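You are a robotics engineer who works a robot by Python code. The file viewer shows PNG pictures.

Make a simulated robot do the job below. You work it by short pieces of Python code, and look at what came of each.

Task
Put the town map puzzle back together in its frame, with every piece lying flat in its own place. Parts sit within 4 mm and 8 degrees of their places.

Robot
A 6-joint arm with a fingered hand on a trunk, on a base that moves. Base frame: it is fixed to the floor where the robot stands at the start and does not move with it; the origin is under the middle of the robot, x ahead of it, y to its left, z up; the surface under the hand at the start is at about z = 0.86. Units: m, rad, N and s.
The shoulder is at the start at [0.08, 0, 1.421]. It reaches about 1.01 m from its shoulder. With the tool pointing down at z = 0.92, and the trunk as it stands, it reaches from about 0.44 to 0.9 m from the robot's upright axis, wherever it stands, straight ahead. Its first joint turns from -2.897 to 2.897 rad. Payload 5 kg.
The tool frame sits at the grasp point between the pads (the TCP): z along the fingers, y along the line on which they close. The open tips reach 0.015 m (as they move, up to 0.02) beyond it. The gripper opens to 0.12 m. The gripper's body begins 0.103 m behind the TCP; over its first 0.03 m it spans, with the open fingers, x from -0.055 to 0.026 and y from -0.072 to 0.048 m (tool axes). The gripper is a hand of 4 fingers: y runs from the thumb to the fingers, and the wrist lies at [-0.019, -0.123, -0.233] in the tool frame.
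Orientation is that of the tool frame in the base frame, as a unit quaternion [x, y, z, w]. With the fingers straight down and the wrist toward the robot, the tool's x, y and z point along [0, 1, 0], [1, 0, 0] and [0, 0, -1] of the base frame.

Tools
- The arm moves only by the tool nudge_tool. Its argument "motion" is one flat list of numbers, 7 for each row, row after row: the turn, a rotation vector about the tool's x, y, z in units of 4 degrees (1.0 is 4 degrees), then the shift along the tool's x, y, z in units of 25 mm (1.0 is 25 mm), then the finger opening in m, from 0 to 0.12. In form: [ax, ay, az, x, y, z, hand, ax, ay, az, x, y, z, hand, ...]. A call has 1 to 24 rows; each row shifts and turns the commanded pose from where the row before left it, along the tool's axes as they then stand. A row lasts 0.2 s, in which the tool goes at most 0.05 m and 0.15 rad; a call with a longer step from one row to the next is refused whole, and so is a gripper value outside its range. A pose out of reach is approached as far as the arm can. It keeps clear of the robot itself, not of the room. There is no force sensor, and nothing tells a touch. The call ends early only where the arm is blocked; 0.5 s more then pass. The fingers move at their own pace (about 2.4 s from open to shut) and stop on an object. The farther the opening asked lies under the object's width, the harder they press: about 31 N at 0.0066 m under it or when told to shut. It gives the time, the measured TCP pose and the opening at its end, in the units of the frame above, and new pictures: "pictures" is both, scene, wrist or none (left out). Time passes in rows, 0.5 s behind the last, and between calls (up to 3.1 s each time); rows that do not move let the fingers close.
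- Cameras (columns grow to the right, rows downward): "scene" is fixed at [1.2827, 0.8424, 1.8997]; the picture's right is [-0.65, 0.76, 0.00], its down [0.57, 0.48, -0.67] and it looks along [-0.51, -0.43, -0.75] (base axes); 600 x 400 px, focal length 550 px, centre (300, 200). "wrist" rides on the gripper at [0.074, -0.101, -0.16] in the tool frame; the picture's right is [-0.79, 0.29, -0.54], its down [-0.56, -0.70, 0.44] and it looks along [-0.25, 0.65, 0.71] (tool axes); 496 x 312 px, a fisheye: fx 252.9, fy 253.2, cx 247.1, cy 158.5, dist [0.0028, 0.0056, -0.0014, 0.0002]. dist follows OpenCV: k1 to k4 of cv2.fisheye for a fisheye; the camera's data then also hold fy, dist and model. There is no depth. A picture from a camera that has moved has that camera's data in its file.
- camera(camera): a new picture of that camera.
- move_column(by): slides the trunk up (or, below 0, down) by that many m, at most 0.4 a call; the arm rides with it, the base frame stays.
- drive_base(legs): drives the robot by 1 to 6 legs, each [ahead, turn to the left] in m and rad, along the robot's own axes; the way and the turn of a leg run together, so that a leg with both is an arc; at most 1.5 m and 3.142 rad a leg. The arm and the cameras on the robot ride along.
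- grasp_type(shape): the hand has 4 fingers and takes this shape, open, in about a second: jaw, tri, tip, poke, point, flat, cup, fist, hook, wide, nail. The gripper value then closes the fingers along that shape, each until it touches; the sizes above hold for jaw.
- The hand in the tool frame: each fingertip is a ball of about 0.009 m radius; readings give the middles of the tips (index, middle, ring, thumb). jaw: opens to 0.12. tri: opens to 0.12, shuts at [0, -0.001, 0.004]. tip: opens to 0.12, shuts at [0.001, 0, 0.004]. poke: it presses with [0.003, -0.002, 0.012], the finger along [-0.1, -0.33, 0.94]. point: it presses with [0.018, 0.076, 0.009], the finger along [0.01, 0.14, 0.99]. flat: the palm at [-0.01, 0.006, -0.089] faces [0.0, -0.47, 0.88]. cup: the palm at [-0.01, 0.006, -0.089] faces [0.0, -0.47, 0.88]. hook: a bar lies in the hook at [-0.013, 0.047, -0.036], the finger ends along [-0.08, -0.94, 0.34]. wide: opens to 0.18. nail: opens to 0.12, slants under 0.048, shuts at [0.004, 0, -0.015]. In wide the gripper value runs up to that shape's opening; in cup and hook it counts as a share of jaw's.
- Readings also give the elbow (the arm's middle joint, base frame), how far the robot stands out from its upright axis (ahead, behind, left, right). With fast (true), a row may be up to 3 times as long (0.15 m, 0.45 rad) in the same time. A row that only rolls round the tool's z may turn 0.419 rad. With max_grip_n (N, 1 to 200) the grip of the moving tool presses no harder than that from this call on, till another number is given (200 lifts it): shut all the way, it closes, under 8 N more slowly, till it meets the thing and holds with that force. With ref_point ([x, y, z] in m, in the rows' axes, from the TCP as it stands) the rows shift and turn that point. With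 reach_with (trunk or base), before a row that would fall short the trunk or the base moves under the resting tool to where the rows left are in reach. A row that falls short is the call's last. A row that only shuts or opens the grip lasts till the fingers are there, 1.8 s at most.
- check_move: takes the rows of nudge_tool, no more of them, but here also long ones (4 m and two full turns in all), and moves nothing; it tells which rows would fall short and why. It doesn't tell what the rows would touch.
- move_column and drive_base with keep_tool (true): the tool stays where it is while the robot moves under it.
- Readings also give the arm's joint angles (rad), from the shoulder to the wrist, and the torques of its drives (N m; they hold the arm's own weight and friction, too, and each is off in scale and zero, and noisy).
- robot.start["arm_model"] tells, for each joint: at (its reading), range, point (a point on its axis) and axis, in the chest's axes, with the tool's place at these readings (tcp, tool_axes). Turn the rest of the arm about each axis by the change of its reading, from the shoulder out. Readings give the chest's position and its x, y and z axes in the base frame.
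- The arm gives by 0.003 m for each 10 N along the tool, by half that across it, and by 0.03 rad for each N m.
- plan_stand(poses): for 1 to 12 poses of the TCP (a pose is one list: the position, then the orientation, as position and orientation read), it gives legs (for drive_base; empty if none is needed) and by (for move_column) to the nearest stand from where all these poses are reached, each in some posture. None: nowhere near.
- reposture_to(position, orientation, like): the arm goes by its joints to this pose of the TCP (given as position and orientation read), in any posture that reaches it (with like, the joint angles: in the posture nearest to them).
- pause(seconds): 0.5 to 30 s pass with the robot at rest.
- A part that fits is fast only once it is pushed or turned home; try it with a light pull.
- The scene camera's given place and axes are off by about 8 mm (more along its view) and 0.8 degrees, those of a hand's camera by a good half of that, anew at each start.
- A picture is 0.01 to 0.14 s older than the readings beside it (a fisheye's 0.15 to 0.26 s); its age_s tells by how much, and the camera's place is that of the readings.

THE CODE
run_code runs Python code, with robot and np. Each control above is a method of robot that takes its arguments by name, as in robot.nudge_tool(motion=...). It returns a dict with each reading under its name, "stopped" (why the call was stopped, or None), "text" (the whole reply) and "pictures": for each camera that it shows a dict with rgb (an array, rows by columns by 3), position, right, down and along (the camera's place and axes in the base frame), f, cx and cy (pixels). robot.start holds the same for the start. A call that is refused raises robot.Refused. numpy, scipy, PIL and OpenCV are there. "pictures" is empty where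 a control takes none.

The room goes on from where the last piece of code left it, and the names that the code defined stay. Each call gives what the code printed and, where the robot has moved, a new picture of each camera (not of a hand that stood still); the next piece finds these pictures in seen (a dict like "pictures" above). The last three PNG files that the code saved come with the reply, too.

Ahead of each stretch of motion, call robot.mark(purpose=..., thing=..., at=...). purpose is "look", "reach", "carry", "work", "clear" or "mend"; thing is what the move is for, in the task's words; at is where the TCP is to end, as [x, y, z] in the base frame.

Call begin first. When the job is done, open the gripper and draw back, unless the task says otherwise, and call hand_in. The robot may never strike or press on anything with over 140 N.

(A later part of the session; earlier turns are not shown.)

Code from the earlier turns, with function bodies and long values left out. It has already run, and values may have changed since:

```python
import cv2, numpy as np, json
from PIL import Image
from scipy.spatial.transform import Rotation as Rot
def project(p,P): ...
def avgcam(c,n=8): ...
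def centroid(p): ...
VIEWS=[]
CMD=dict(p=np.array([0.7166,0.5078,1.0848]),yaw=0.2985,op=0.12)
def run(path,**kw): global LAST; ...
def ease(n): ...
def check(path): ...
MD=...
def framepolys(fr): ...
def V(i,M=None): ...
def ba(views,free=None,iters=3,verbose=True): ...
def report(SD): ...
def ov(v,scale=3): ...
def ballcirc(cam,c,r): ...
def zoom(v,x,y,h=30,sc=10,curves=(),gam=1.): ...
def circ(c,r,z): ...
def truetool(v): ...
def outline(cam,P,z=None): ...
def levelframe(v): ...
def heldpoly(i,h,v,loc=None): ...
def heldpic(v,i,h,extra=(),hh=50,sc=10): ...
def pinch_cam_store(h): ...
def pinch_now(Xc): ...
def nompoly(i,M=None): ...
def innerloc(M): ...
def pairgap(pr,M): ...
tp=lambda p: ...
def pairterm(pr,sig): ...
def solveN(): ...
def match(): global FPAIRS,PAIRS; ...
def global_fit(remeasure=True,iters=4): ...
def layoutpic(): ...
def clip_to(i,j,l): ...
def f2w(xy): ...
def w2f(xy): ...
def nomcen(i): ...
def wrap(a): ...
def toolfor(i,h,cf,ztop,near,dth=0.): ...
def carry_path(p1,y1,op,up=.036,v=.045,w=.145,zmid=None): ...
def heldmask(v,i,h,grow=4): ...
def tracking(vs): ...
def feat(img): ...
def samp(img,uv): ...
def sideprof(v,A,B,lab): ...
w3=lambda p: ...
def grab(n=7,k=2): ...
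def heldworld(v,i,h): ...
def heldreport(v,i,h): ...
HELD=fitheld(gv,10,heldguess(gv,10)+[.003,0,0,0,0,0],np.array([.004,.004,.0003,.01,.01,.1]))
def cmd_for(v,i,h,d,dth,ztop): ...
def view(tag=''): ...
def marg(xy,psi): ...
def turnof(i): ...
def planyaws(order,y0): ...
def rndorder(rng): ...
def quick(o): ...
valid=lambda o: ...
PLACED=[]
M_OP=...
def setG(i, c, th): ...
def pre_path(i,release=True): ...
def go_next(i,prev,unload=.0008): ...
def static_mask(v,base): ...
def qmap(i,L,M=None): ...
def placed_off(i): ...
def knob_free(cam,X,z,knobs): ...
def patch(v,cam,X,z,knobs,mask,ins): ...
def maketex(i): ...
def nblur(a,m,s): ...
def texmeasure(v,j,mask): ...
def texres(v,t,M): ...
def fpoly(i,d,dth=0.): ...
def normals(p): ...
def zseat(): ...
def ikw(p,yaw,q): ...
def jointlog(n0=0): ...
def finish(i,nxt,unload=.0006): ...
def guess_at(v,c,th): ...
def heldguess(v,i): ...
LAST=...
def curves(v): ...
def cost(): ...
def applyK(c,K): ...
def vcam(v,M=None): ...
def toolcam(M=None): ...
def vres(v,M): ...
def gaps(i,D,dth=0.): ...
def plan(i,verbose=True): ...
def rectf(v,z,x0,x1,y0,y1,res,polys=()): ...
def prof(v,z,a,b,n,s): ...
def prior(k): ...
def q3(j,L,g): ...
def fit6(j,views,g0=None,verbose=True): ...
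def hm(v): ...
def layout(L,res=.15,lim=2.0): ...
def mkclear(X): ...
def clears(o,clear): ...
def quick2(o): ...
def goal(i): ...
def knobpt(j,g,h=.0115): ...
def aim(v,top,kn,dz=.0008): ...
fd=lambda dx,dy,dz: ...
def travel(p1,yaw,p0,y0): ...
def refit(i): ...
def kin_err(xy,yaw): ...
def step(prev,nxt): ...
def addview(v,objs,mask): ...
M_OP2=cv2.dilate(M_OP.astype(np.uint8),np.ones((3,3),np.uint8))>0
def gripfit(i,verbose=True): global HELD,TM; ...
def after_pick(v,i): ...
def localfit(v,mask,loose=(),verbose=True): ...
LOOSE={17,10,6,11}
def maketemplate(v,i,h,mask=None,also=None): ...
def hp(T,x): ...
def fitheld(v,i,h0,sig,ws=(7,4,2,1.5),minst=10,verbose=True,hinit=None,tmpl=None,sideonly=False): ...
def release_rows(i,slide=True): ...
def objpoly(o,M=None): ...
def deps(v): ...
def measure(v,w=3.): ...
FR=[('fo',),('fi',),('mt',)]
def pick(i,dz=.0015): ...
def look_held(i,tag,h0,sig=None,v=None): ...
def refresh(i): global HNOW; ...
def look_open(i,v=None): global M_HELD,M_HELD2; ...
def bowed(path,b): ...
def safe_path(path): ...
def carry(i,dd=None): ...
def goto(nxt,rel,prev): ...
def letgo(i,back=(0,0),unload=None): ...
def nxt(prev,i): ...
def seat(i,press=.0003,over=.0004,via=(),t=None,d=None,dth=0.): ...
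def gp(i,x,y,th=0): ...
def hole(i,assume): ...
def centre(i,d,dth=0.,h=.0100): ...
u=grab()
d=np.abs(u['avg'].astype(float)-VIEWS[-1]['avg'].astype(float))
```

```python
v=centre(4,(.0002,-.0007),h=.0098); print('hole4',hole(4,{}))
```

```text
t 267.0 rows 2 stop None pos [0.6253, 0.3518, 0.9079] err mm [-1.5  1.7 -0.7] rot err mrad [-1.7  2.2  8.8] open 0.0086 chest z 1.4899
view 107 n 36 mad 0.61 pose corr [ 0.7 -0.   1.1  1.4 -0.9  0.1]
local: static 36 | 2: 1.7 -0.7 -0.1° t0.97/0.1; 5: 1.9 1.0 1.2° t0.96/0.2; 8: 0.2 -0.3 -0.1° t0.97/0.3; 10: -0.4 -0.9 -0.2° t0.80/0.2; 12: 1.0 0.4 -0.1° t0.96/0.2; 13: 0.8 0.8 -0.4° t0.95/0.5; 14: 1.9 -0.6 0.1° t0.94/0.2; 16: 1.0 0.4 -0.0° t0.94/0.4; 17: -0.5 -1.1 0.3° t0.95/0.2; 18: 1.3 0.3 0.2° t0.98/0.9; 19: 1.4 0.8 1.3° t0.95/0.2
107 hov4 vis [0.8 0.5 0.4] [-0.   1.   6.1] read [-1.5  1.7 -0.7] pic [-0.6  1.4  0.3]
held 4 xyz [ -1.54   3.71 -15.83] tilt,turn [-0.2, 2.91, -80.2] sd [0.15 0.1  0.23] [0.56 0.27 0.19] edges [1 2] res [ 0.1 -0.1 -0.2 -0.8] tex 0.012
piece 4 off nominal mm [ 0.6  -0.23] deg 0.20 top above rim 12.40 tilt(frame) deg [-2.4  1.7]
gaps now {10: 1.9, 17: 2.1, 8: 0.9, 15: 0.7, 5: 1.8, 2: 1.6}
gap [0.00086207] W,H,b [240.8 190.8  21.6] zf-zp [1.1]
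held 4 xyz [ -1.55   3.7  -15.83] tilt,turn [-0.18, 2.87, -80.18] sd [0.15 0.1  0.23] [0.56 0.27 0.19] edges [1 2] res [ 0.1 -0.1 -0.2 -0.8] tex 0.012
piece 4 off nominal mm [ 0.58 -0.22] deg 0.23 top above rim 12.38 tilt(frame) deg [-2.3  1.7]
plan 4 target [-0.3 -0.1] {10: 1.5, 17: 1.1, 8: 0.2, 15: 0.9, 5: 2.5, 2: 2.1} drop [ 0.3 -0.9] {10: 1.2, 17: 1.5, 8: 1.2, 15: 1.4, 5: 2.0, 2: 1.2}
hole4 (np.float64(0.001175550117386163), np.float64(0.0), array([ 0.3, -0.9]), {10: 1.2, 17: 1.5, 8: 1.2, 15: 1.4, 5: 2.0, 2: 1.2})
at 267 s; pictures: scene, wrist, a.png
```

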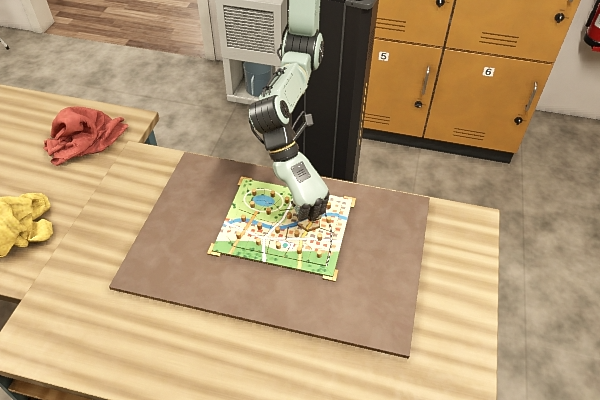

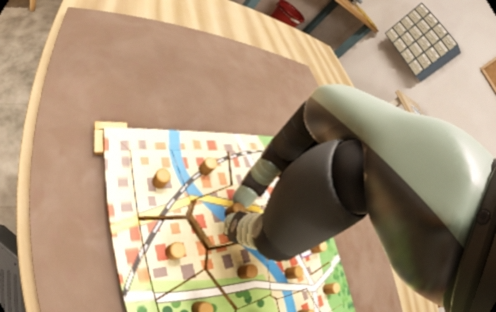

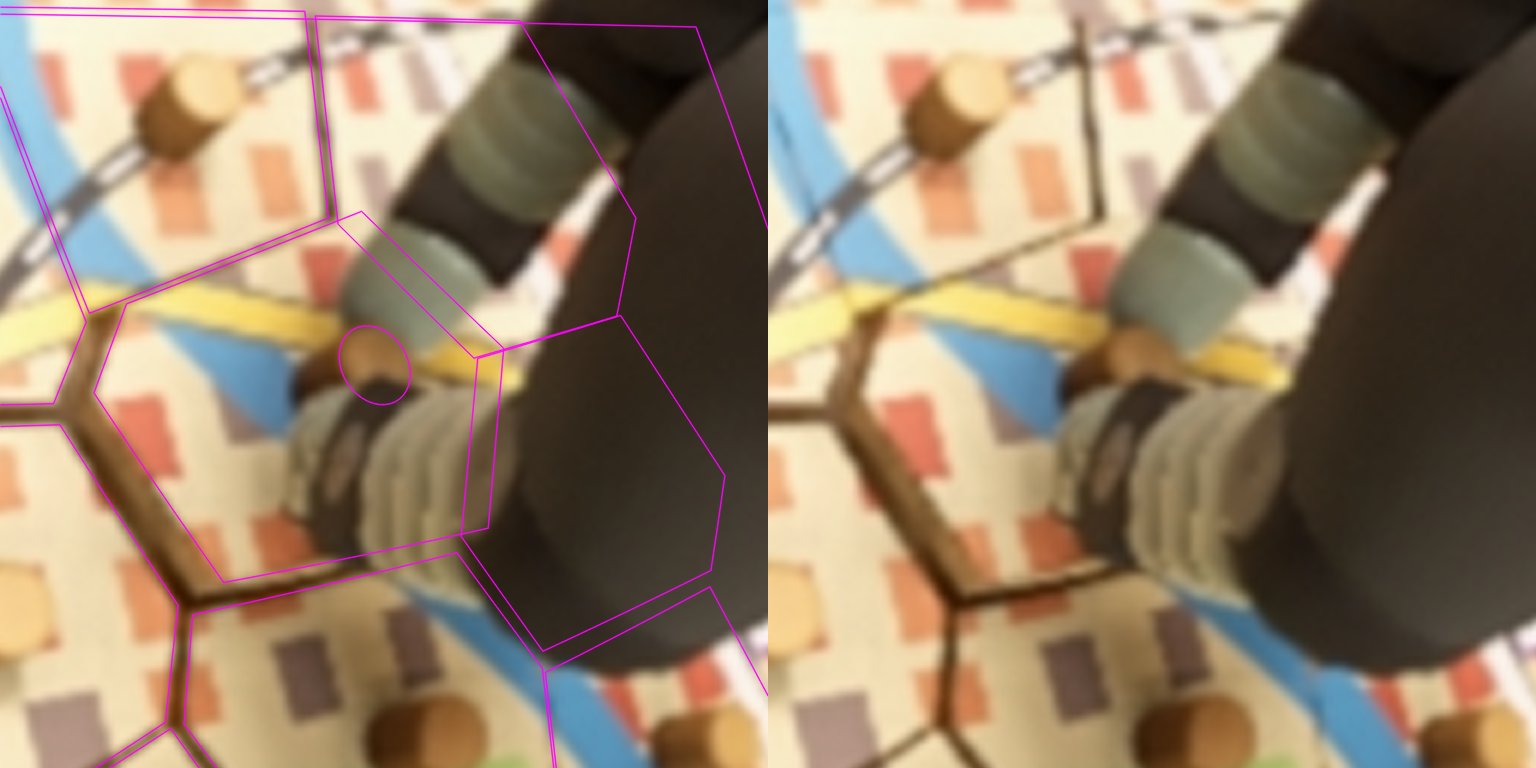

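```python
v=seat(4,d=(.0004,-.0004),t=(.0004,-.0004),press=.0005); refit(4)
```

```text
plan 4 target [-0.3 -0.1] {10: 1.5, 17: 1.1, 8: 0.2, 15: 0.9, 5: 2.5, 2: 2.1} drop [ 0.3 -0.9] {10: 1.2, 17: 1.5, 8: 1.2, 15: 1.4, 5: 2.0, 2: 1.2}
t 268.3 rows 5 stop None pos [0.625, 0.3514, 0.8995] err mm [-1.5  1.2  0.8] rot err mrad [-1.7  2.2  2.7] open 0.0086 chest z 1.49
torque change [ 1.3 -0.2  0.6 -1.7 -0.2 -0.  -0.2]
view 108 n 36 mad 0.58 pose corr [-0.9 -1.3  0.7 -0.2 -0.3  0.2]
local: static 36 | 2: 1.7 -0.8 -0.1° t0.97/0.1; 5: 1.8 0.9 1.3° t0.91/0.2; 8: 0.3 -0.5 -0.5° t0.97/0.3; 10: -0.4 -1.0 -0.6° t0.80/0.2; 12: 0.9 0.3 -0.1° t0.96/0.2; 13: 0.6 0.6 -0.6° t0.94/0.6; 14: 1.9 -0.6 0.1° t0.93/0.2; 16: 0.9 0.3 -0.0° t0.94/0.4; 17: -0.5 -1.1 0.5° t0.95/0.2; 18: 1.2 -0.0 -0.2° t0.98/0.9; 19: 1.3 0.7 1.1° t0.94/0.2
108 seat4 vis [-0.7  0.3  1.1] [-0.1  1.2  1.1] read [-1.5  1.2  0.8] pic [-0.6  0.6  0.9]
held 4 xyz [ -1.22   3.56 -15.91] tilt,turn [-0.04, 1.82, -80.36] sd [0.15 0.1  0.23] [0.57 0.27 0.18] edges [1 2] res [-2.4 -2.3 -1.3 -0.5] tex 0.024
piece 4 off nominal mm [-0.22 -1.51] deg -0.46 top above rim 3.15 tilt(frame) deg [-1.4  1.2]
gaps now {10: 0.5, 17: 0.6, 8: 1.3, 15: 2.0, 5: 2.2, 2: 0.9}
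gap [0.00086106] W,H,b [240.8 190.7  21.6] zf-zp [1.1]
held 4 xyz [ -1.21   3.56 -15.92] tilt,turn [-0.03, 1.78, -80.35] sd [0.15 0.1  0.23] [0.57 0.27 0.18] edges [1 2] res [-2.4 -2.2 -1.3 -0.5] tex 0.024
piece 4 off nominal mm [-0.23 -1.5 ] deg -0.46 top above rim 3.12 tilt(frame) deg [-1.4  1.2]
at 268 s; pictures: scene, wrist, a.png
```

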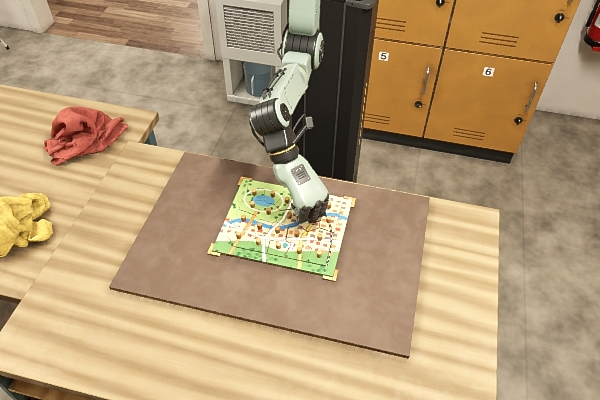

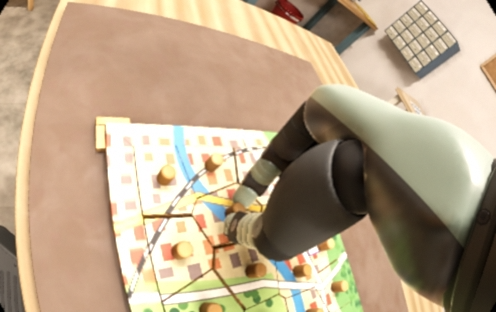

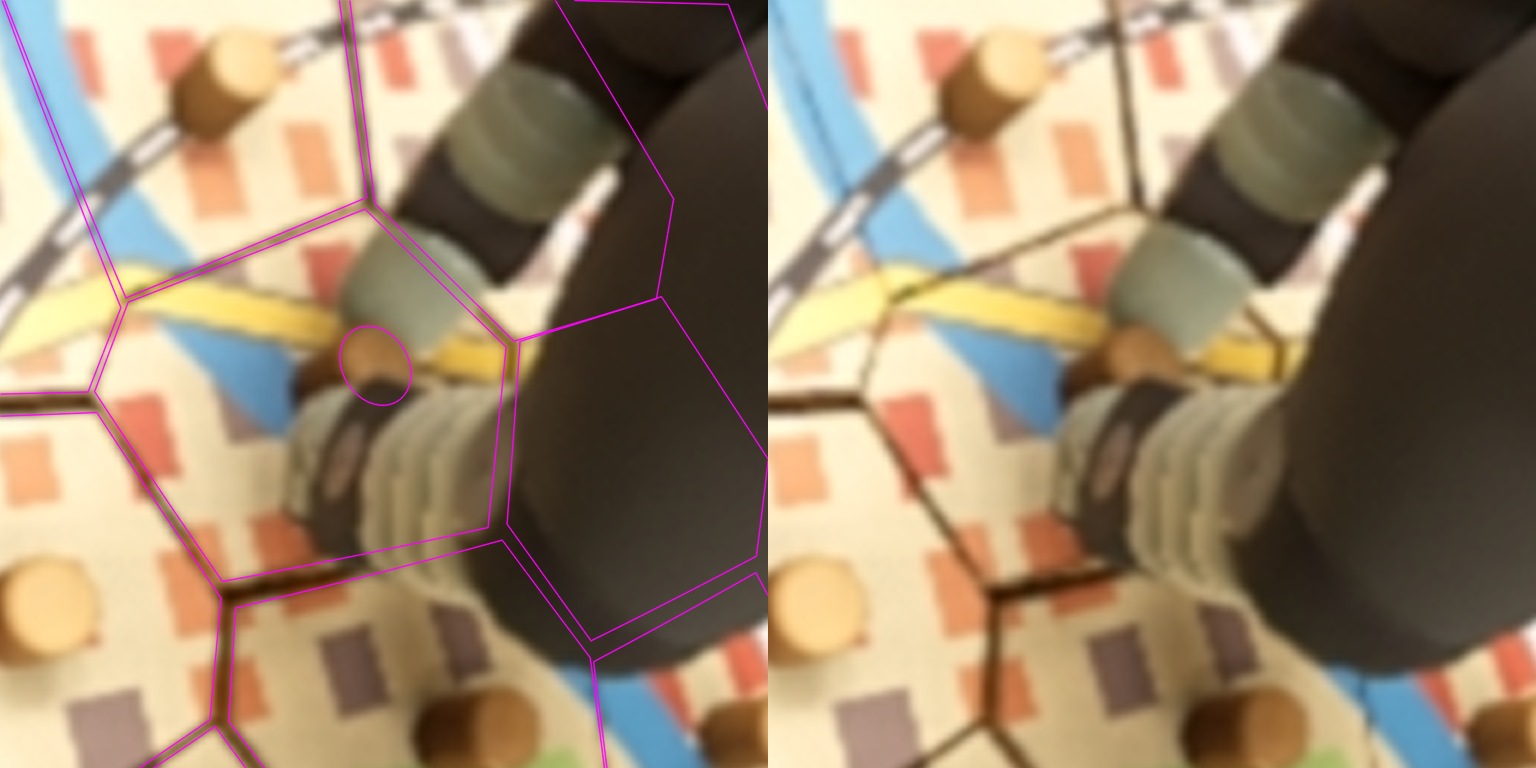

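```python
v=letgo(4,back=(.3,.8),unload=.0005)
```

```text
t 270.4 rows 5 stop None pos [0.6268, 0.3505, 0.9001] err mm [-0.6  0.2  0.9] rot err mrad [-3.7  2.5  2.7] open 0.0285 chest z 1.4899
view 109 n 36 mad 0.74 pose corr [ 1.1 -0.7  0.7 -0.2 -0.7  0.1]
local: static 36 | 2: 1.6 -0.8 -0.1° t0.97/0.1; 4: 0.3 -1.3 0.1° t0.94/0.2; 5: 1.7 0.9 1.3° t0.95/0.2; 8: 0.3 -0.7 -0.9° t0.98/0.3; 10: -0.5 -1.1 -0.6° t0.78/0.2; 12: 0.8 0.2 -0.1° t0.96/0.2; 13: 0.7 0.8 -0.8° t0.95/0.5; 14: 1.8 -0.7 0.1° t0.95/0.2; 16: 0.9 0.3 -0.1° t0.94/0.4; 17: -0.5 -1.1 0.8° t0.94/0.2; 19: 1.3 0.8 1.1° t0.94/0.2
piece  4 views 1 xy   0.2  -1.1 turn -0.0 dz -0.1 (1.6) slope  0.5  0.7 (1.3 0.8) corners dz [-0.1 -0.5 -0.5 -0.2  0.4  0.3]
at 270 s; pictures: scene, wrist, a.png
```

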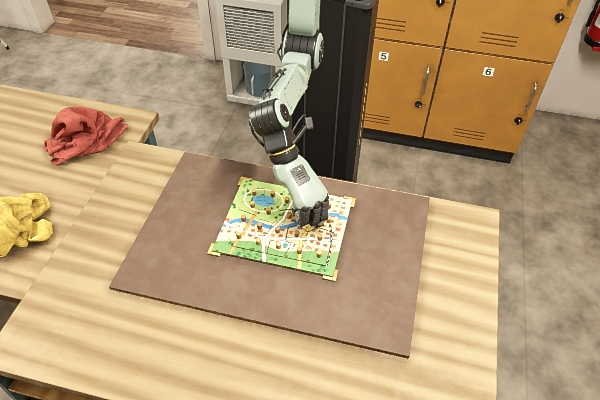

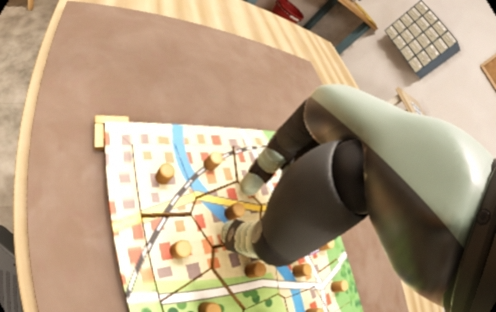

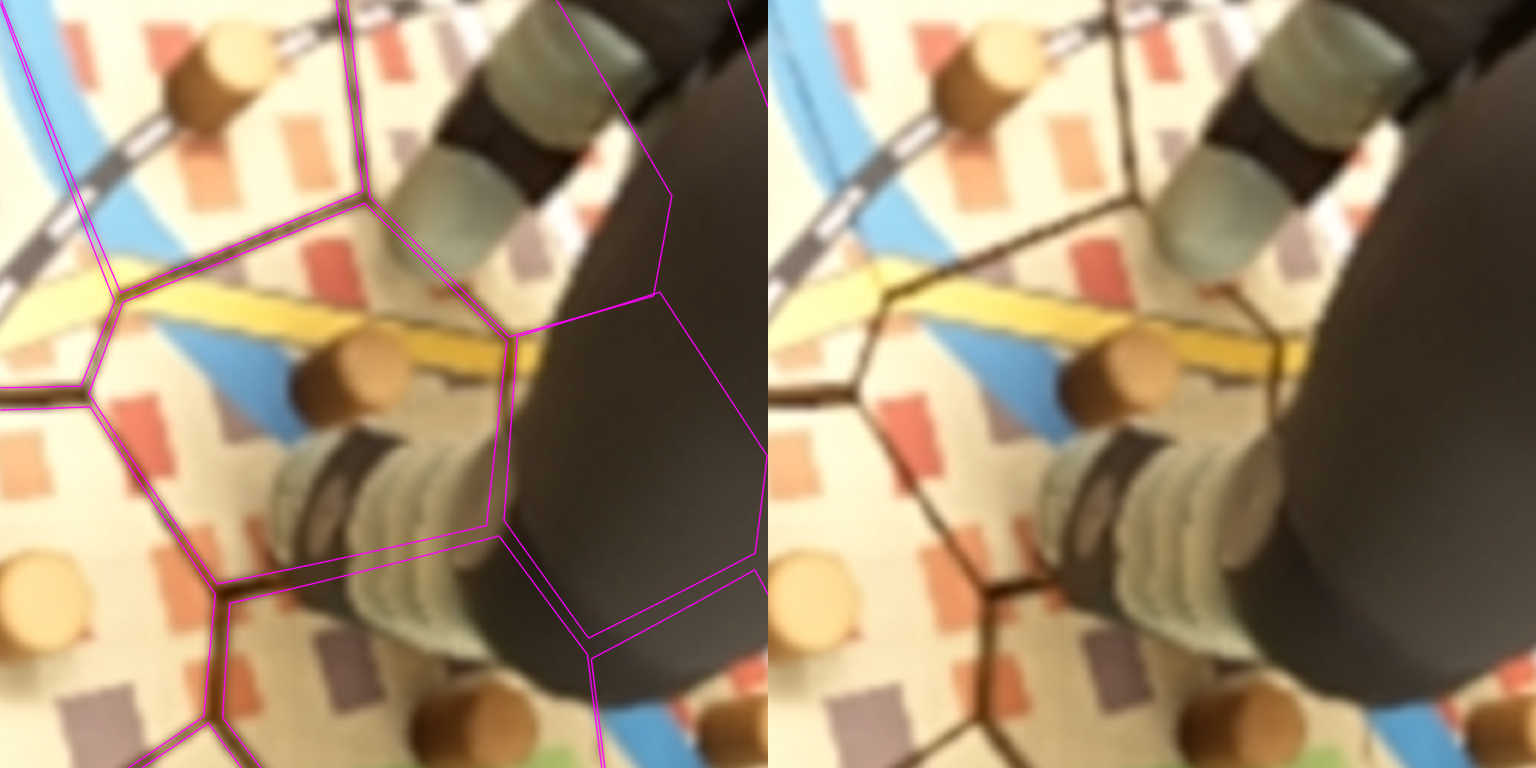

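```python
v=VIEWS[-1]; cam0=vcam(v); p0,R0=truetool(v); print(M_OP.shape,M_OP.dtype,M_OP.mean(),cam0.keys())
pts=np.vstack([np.c_[qmap(j,V(j)-centroid(V(j))),np.full(len(V(j)),zseat())] for j in PLACED])
def camat(p,yaw):
    Rz=Rot.from_rotvec([0,0,yaw-CMD['yaw']]).as_matrix(); c=dict(cam0); c['position']=p+Rz@(cam0['position']-p0)
    for k in ['right','down','along']: c[k]=Rz@cam0[k]
    return c
Mm=M_OP.astype(bool); print('mask at knob',Mm[212,240],'at topleft',Mm[100,100],'hand',Mm[200,400])
free=Mm if Mm[100,100] else ~Mm
free=cv2.erode(free.astype(np.uint8),np.ones((15,15),np.uint8))>0
res=[]
for x in np.arange(.62,.86,.02):
  for y in np.arange(.08,.36,.02):
    for z in [.96,.98,1.0,1.03,1.06]:
      for yw in [60,70,80,90]:
        c=camat(np.array([x,y,z]),np.radians(yw)); u=project(c,pts); ins=(u[:,0]>8)&(u[:,0]<488)&(u[:,1]>8)&(u[:,1]<304)
        if not ins.all(): continue
        if not free[u[:,1].astype(int),u[:,0].astype(int)].all(): continue
        res.append((cv2.contourArea(cv2.convexHull(u.astype(np.float32))),np.linalg.norm(np.array([x,y,z])-p0),x,y,z,yw))
res.sort(reverse=True); print(np.round(res[:12],3))
```

```text
(312, 496) bool 0.2938443444995864 dict_keys(['position', 'right', 'down', 'along', 'f', 'cx', 'cy', 'fy', 'dist', 'model', 'age_s', 'rgb', 'avg', 'read', 'cmd', 'tag', 'id', 'skip', 'objs', 'mask', 'obs', 'A', 'feat'])
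mask at knob False at topleft False hand True
[[34556.284     0.179     0.78      0.28      0.96     90.   ]
 [33881.225     0.164     0.76      0.3       0.98     90.   ]
 [33464.248     0.187     0.78      0.28      0.98     80.   ]
 [33397.233     0.195     0.78      0.26      0.98     70.   ]
 [31253.32      0.223     0.78      0.2       0.96     60.   ]
 [31154.309     0.225     0.8       0.22      0.96     70.   ]
 [31086.454     0.21      0.78      0.22      0.96     70.   ]
 [31024.829     0.187     0.78      0.28      0.98     90.   ]
 [30907.407     0.214     0.8       0.24      0.96     80.   ]
 [30880.814     0.221     0.8       0.24      0.98     70.   ]
 [30867.246     0.195     0.78      0.26      0.98     80.   ]
 [30802.725     0.205     0.78      0.24      0.98     70.   ]]
at 270 s; pictures: none, as the robot has not moved
```

```python
p0=CMD['p'].copy(); y0=CMD['yaw']; p1=np.array([.79,.19,1.0]); y1=np.radians(70)
s=ease(7); path=[(p0+[0,0,.009],y0,.024),(p0+[0,0,.026],y0,.024)]
for k,a in enumerate(s): path.append((np.r_[p0[:2]+a*(p1-p0)[:2],p0[2]+.026+(p1[2]-p0[2]-.026)*np.sin((k+1)/7*np.pi/2)],y0+a*(y1-y0),.024 if k==0 else .07))
path.append((p1,y1,.07))
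tx=check(path); print(tx[:80]); assert 'every row is in reach' in tx
robot.mark(purpose='clear',thing='town map puzzle',at=p1.tolist()); r=run(path,max_grip_n=6)
```

```text
every row is in reach
fingertips at the last pose, as now bent (base frame): [[0
t 272.6 rows 10 stop None pos [0.7895, 0.1903, 0.9998] err mm [-0.5  0.3 -0.2] rot err mrad [0.7 3.9 3.3] open 0.0704 chest z 1.4899
at 273 s; pictures: scene, wrist
```

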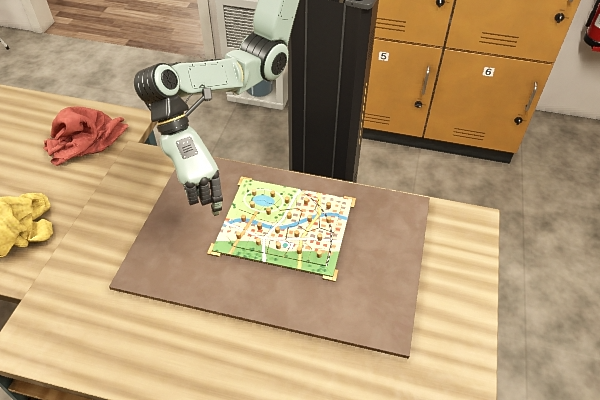

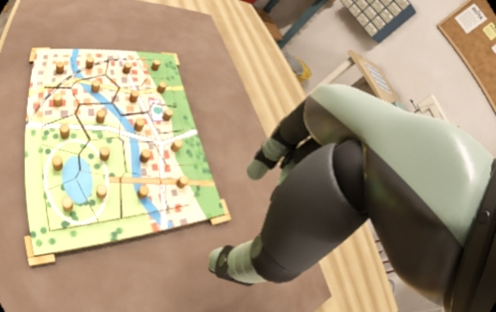

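```python
v=view('final'); MF=np.zeros((312,496),bool); MF[75:,245:]=True; MF[235:,200:]=True
addview(v,FR,static_mask(v,MF)); LOOSE.update(PLACED); localfit(v,MF); localfit(v,MF)
cam=vcam(v); ex=[outline(cam,*objpoly(('fi',)))]+[outline(cam,*objpoly(('q',j))) for j in PLACED]
Image.fromarray(np.hstack([zoom(v,122,150,h=112,sc=4),zoom(v,122,150,h=112,sc=4,curves=ex)])).save('a.png')
I=innerloc(MD); x0,y0=I.min(0)-.028; x1,y1=I.max(0)+.028
Image.fromarray(rectf(v,zseat(),x0,x1,y0,y1,.00025)).save('g.png')
sc=avgcam('scene',8); im=sc['rgb']; Image.fromarray(cv2.resize(im[168:290,198:366],None,fx=8,fy=8,interpolation=cv2.INTER_CUBIC)).save('p.png')
```

```text
view 110 n 42 mad 0.58 pose corr [ 1.9 -0.3  0.5 -0.3  1.1  0.3]
local: static 42 | 0: 0.4 -0.3 -0.5° t0.91/0.3; 1: 1.5 -0.6 0.3° t0.90/0.2; 2: 1.6 -0.8 -0.2° t0.94/0.3; 4: 0.6 -1.4 0.2° t0.95/0.3; 5: 1.8 1.1 1.2° t0.95/0.2; 7: 0.2 0.6 -0.5° t0.89/0.3; 8: -0.1 -0.1 -0.1° t0.92/0.3; 9: 0.3 0.4 0.5° t0.93/0.2; 10: -0.4 -0.6 -0.5° t0.93/0.4; 11: 0.3 0.1 0.1° t0.98/0.2; 12: 0.6 0.6 -0.4° t0.95/0.3; 13: 0.2 0.8 -0.4° t0.88/0.3; 14: 1.9 -0.6 0.3° t0.94/0.2; 15: -1.0 1.1 0.2° t0.86/0.3; 16: 0.9 0.5 -0.1° t0.94/0.2; 17: -0.5 -1.5 0.4° t0.96/0.3; 18: 1.2 0.3 -0.0° t0.96/0.2; 19: 1.2 0.9 1.1° t0.93/0.3
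local: static 42 | 0: 0.4 -0.3 -0.4° t0.91/0.3; 1: 1.5 -0.6 0.4° t0.90/0.2; 2: 1.6 -0.8 -0.3° t0.94/0.3; 4: 0.6 -1.4 0.2° t0.95/0.3; 5: 1.8 1.1 1.1° t0.95/0.2; 7: 0.2 0.6 -0.5° t0.89/0.3; 8: -0.1 -0.0 0.0° t0.92/0.3; 9: 0.2 0.4 0.5° t0.93/0.2; 10: -0.4 -0.6 -0.5° t0.93/0.4; 11: 0.3 0.1 0.1° t0.98/0.2; 12: 0.6 0.6 -0.4° t0.95/0.3; 13: 0.2 0.8 -0.4° t0.88/0.3; 14: 1.9 -0.5 0.3° t0.94/0.2; 15: -1.0 1.1 0.2° t0.86/0.3; 16: 0.9 0.5 -0.1° t0.94/0.2; 17: -0.5 -1.5 0.3° t0.96/0.3; 18: 1.2 0.3 0.0° t0.96/0.2; 19: 1.2 0.9 1.1° t0.93/0.3
scene noise 0.6930075 t None
at 273 s; pictures: a.png, g.png, p.png
```

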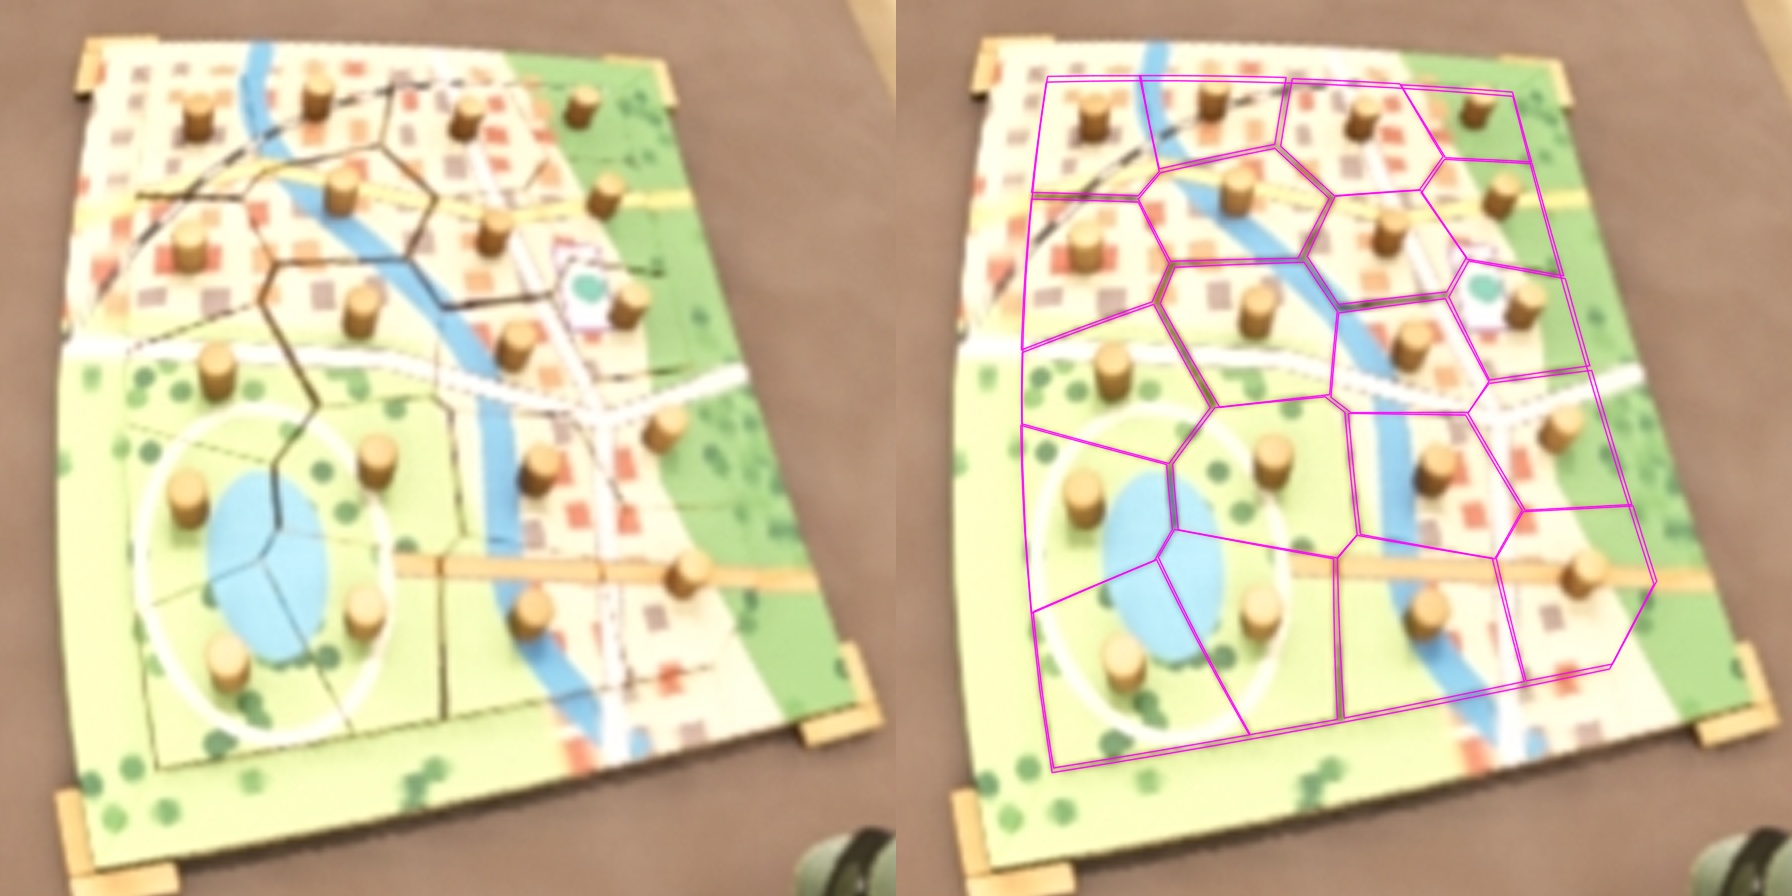

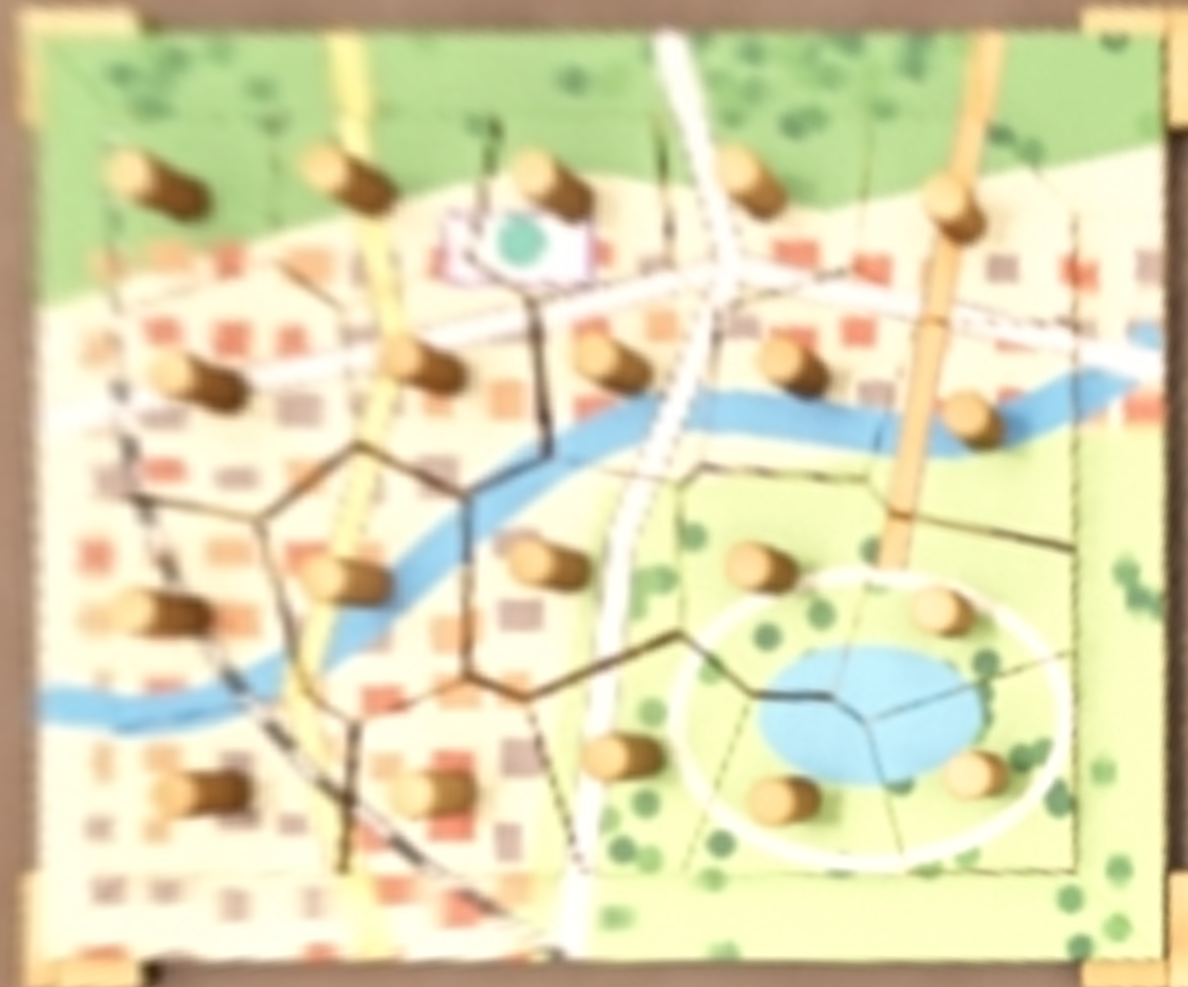

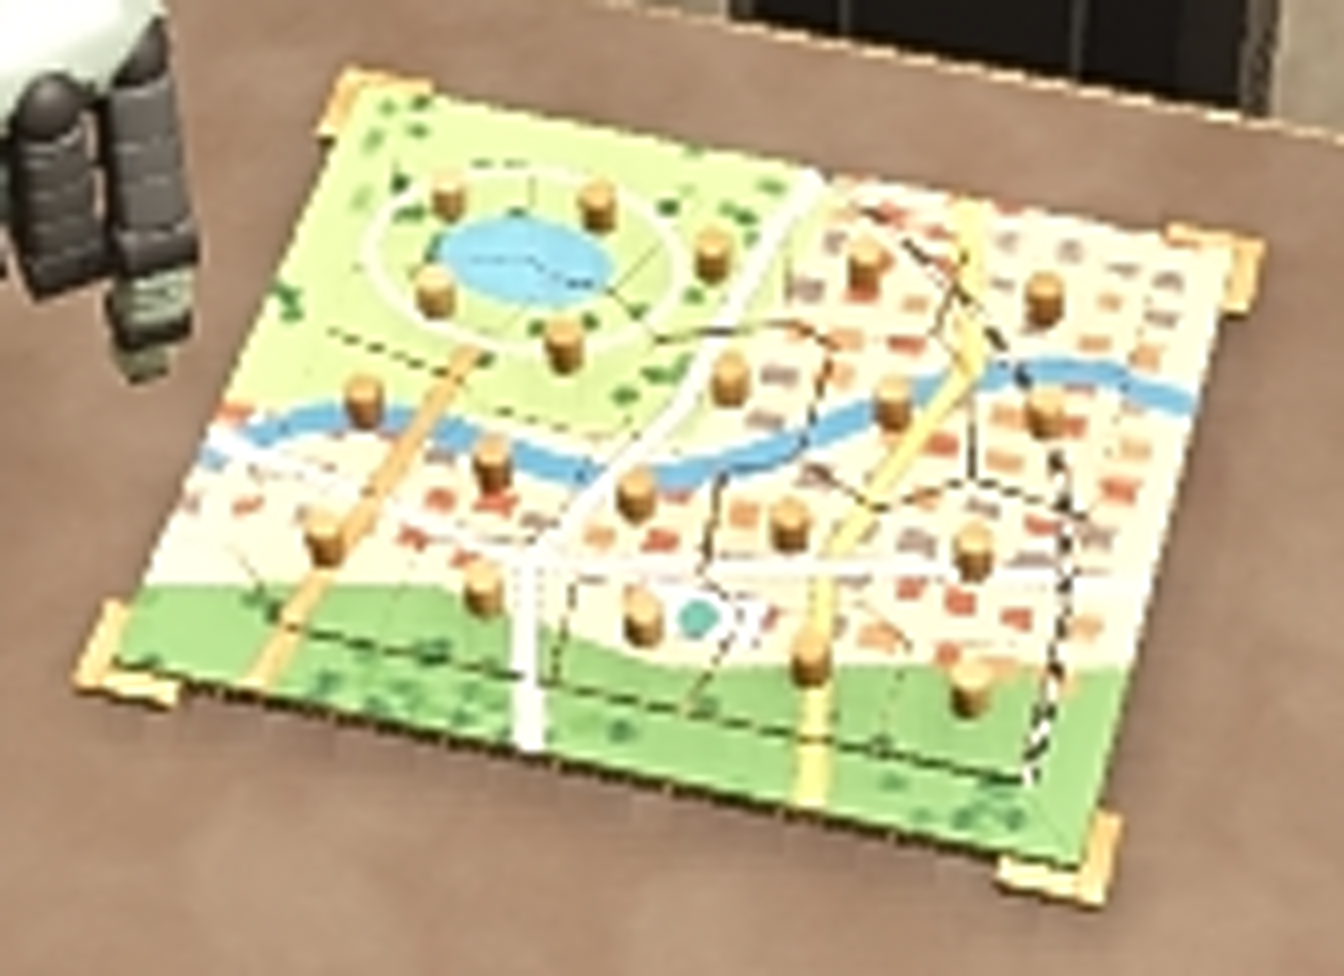

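```python
first={j:max(u['id'] for u in VIEWS if u.get('tag') in ('seat%d'%j,'open%d'%j,'hov%d'%j)) for j in PLACED}
for j in sorted(PLACED):
    ids=[k for k in [84,86,94,96,97,100,103,104,106,109] if k>=first[j]]
    vs=[(VIEWS[k],hm(VIEWS[k]) if not VIEWS[k]['tag'].startswith('open') else M_OP2) for k in ids if k>=96 or j in (3,6)]+[(VIEWS[110],MF)]
    fit6(j,vs)
```

```text
piece  0 views 2 xy   0.3  -0.0 turn  0.0 dz -0.5 (0.7) slope  0.9 -0.3 (2.0 2.9) corners dz [-0.9 -0.9 -0.7  0.  -0.1]
piece  1 views 5 xy   1.8  -0.6 turn -0.1 dz -0.4 (0.2) slope -1.7  0.3 (0.7 0.4) corners dz [-1.3 -0.9 -0.6  0.   0.3]
piece  2 views 5 xy   1.6  -0.7 turn -0.0 dz -0.3 (0.1) slope  0.3 -1.1 (0.3 0.2) corners dz [ 0.3 -0.6 -0.8 -0.7 -0. ]
piece  3 views 6 xy  -0.1  -0.0 turn  0.4 dz  0.3 (0.4) slope  0.7  0.7 (1.1 1.6) corners dz [ 1.   0.3 -0.2 -0.1  0.4]
piece  4 views 2 xy   0.2  -1.2 turn  0.1 dz -0.3 (0.2) slope -0.2  0.0 (0.5 0.3) corners dz [-0.2 -0.3 -0.3 -0.4 -0.4 -0.3]
piece  5 views 5 xy   1.8   1.2 turn  0.9 dz -0.2 (0.1) slope  0.2  0.4 (0.2 0.2) corners dz [-0.  -0.1 -0.2 -0.5 -0.5 -0.2]
piece  6 views 6 xy   0.1  -0.5 turn  0.4 dz  0.6 (0.3) slope  0.5  0.8 (0.8 0.7) corners dz [0.6 1.1 0.8 0.1]
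piece  7 views 6 xy   0.5   0.5 turn -0.6 dz  0.1 (0.1) slope -0.2  0.3 (0.4 0.6) corners dz [ 0.1  0.3  0.4  0.1  0.  -0.1]
piece  8 views 5 xy  -0.1  -0.0 turn  0.5 dz  0.1 (0.1) slope -0.3  1.2 (0.2 0.2) corners dz [-0.6 -0.3  0.4  0.7  0.6 -0.3]
piece  9 views 2 xy  -0.0   0.7 turn  0.2 dz -0.7 (0.2) slope  0.6 -0.1 (0.5 0.5) corners dz [-0.9 -0.9 -0.8 -0.4 -0.5]
piece 10 views 5 xy  -0.6  -0.8 turn  0.0 dz -0.2 (0.1) slope  0.1  0.5 (0.2 0.3) corners dz [-0.4 -0.3  0.1  0.1 -0. ]
piece 11 views 2 xy   0.2   0.1 turn  0.1 dz -0.6 (0.1) slope  0.0 -0.2 (0.4 0.3) corners dz [-0.7 -0.5 -0.5 -0.7]
piece 12 views 8 xy   0.9   0.5 turn -0.3 dz -0.1 (0.0) slope  0.4  0.2 (0.2 0.2) corners dz [-0.2 -0.3 -0.3 -0.   0.1]
piece 13 views 8 xy   0.4   0.7 turn -0.1 dz  0.1 (0.1) slope  0.0  0.2 (0.3 0.3) corners dz [0.2 0.1 0.  0.  0.1]
piece 14 views 8 xy   2.0  -0.5 turn  0.2 dz -0.1 (0.1) slope  0.2 -0.3 (0.4 0.2) corners dz [ 0.   0.1 -0.1 -0.3 -0.3]
piece 15 views 4 xy  -0.7   1.1 turn  0.2 dz  0.1 (0.1) slope -0.1 -0.5 (0.3 0.2) corners dz [-0.1 -0.2 -0.   0.2  0.3  0.2]
piece 16 views 8 xy   1.2   0.7 turn -0.4 dz -0.2 (0.1) slope  0.8 -0.5 (0.3 0.2) corners dz [-0.4  0.2  0.  -0.3 -0.7]
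piece 17 views 7 xy  -0.5  -1.2 turn  0.3 dz  0.0 (0.1) slope -0.3  0.6 (0.3 0.2) corners dz [ 0.4 -0.2 -0.3  0.2]
piece 18 views 6 xy   1.4   0.4 turn  0.4 dz  0.0 (0.1) slope -0.2 -0.6 (0.3 0.2) corners dz [ 0.3  0.4  0.3 -0.3 -0.3 -0.2 -0.1]
piece 19 views 8 xy   1.4   1.1 turn  0.8 dz -0.3 (0.1) slope  0.2  0.2 (0.3 0.2) corners dz [-0.4 -0.3 -0.3 -0.1 -0.1 -0.3]
at 273 s; pictures: none, as the robot has not moved
```

Request:
hand_in()

```text
Handed in.
```

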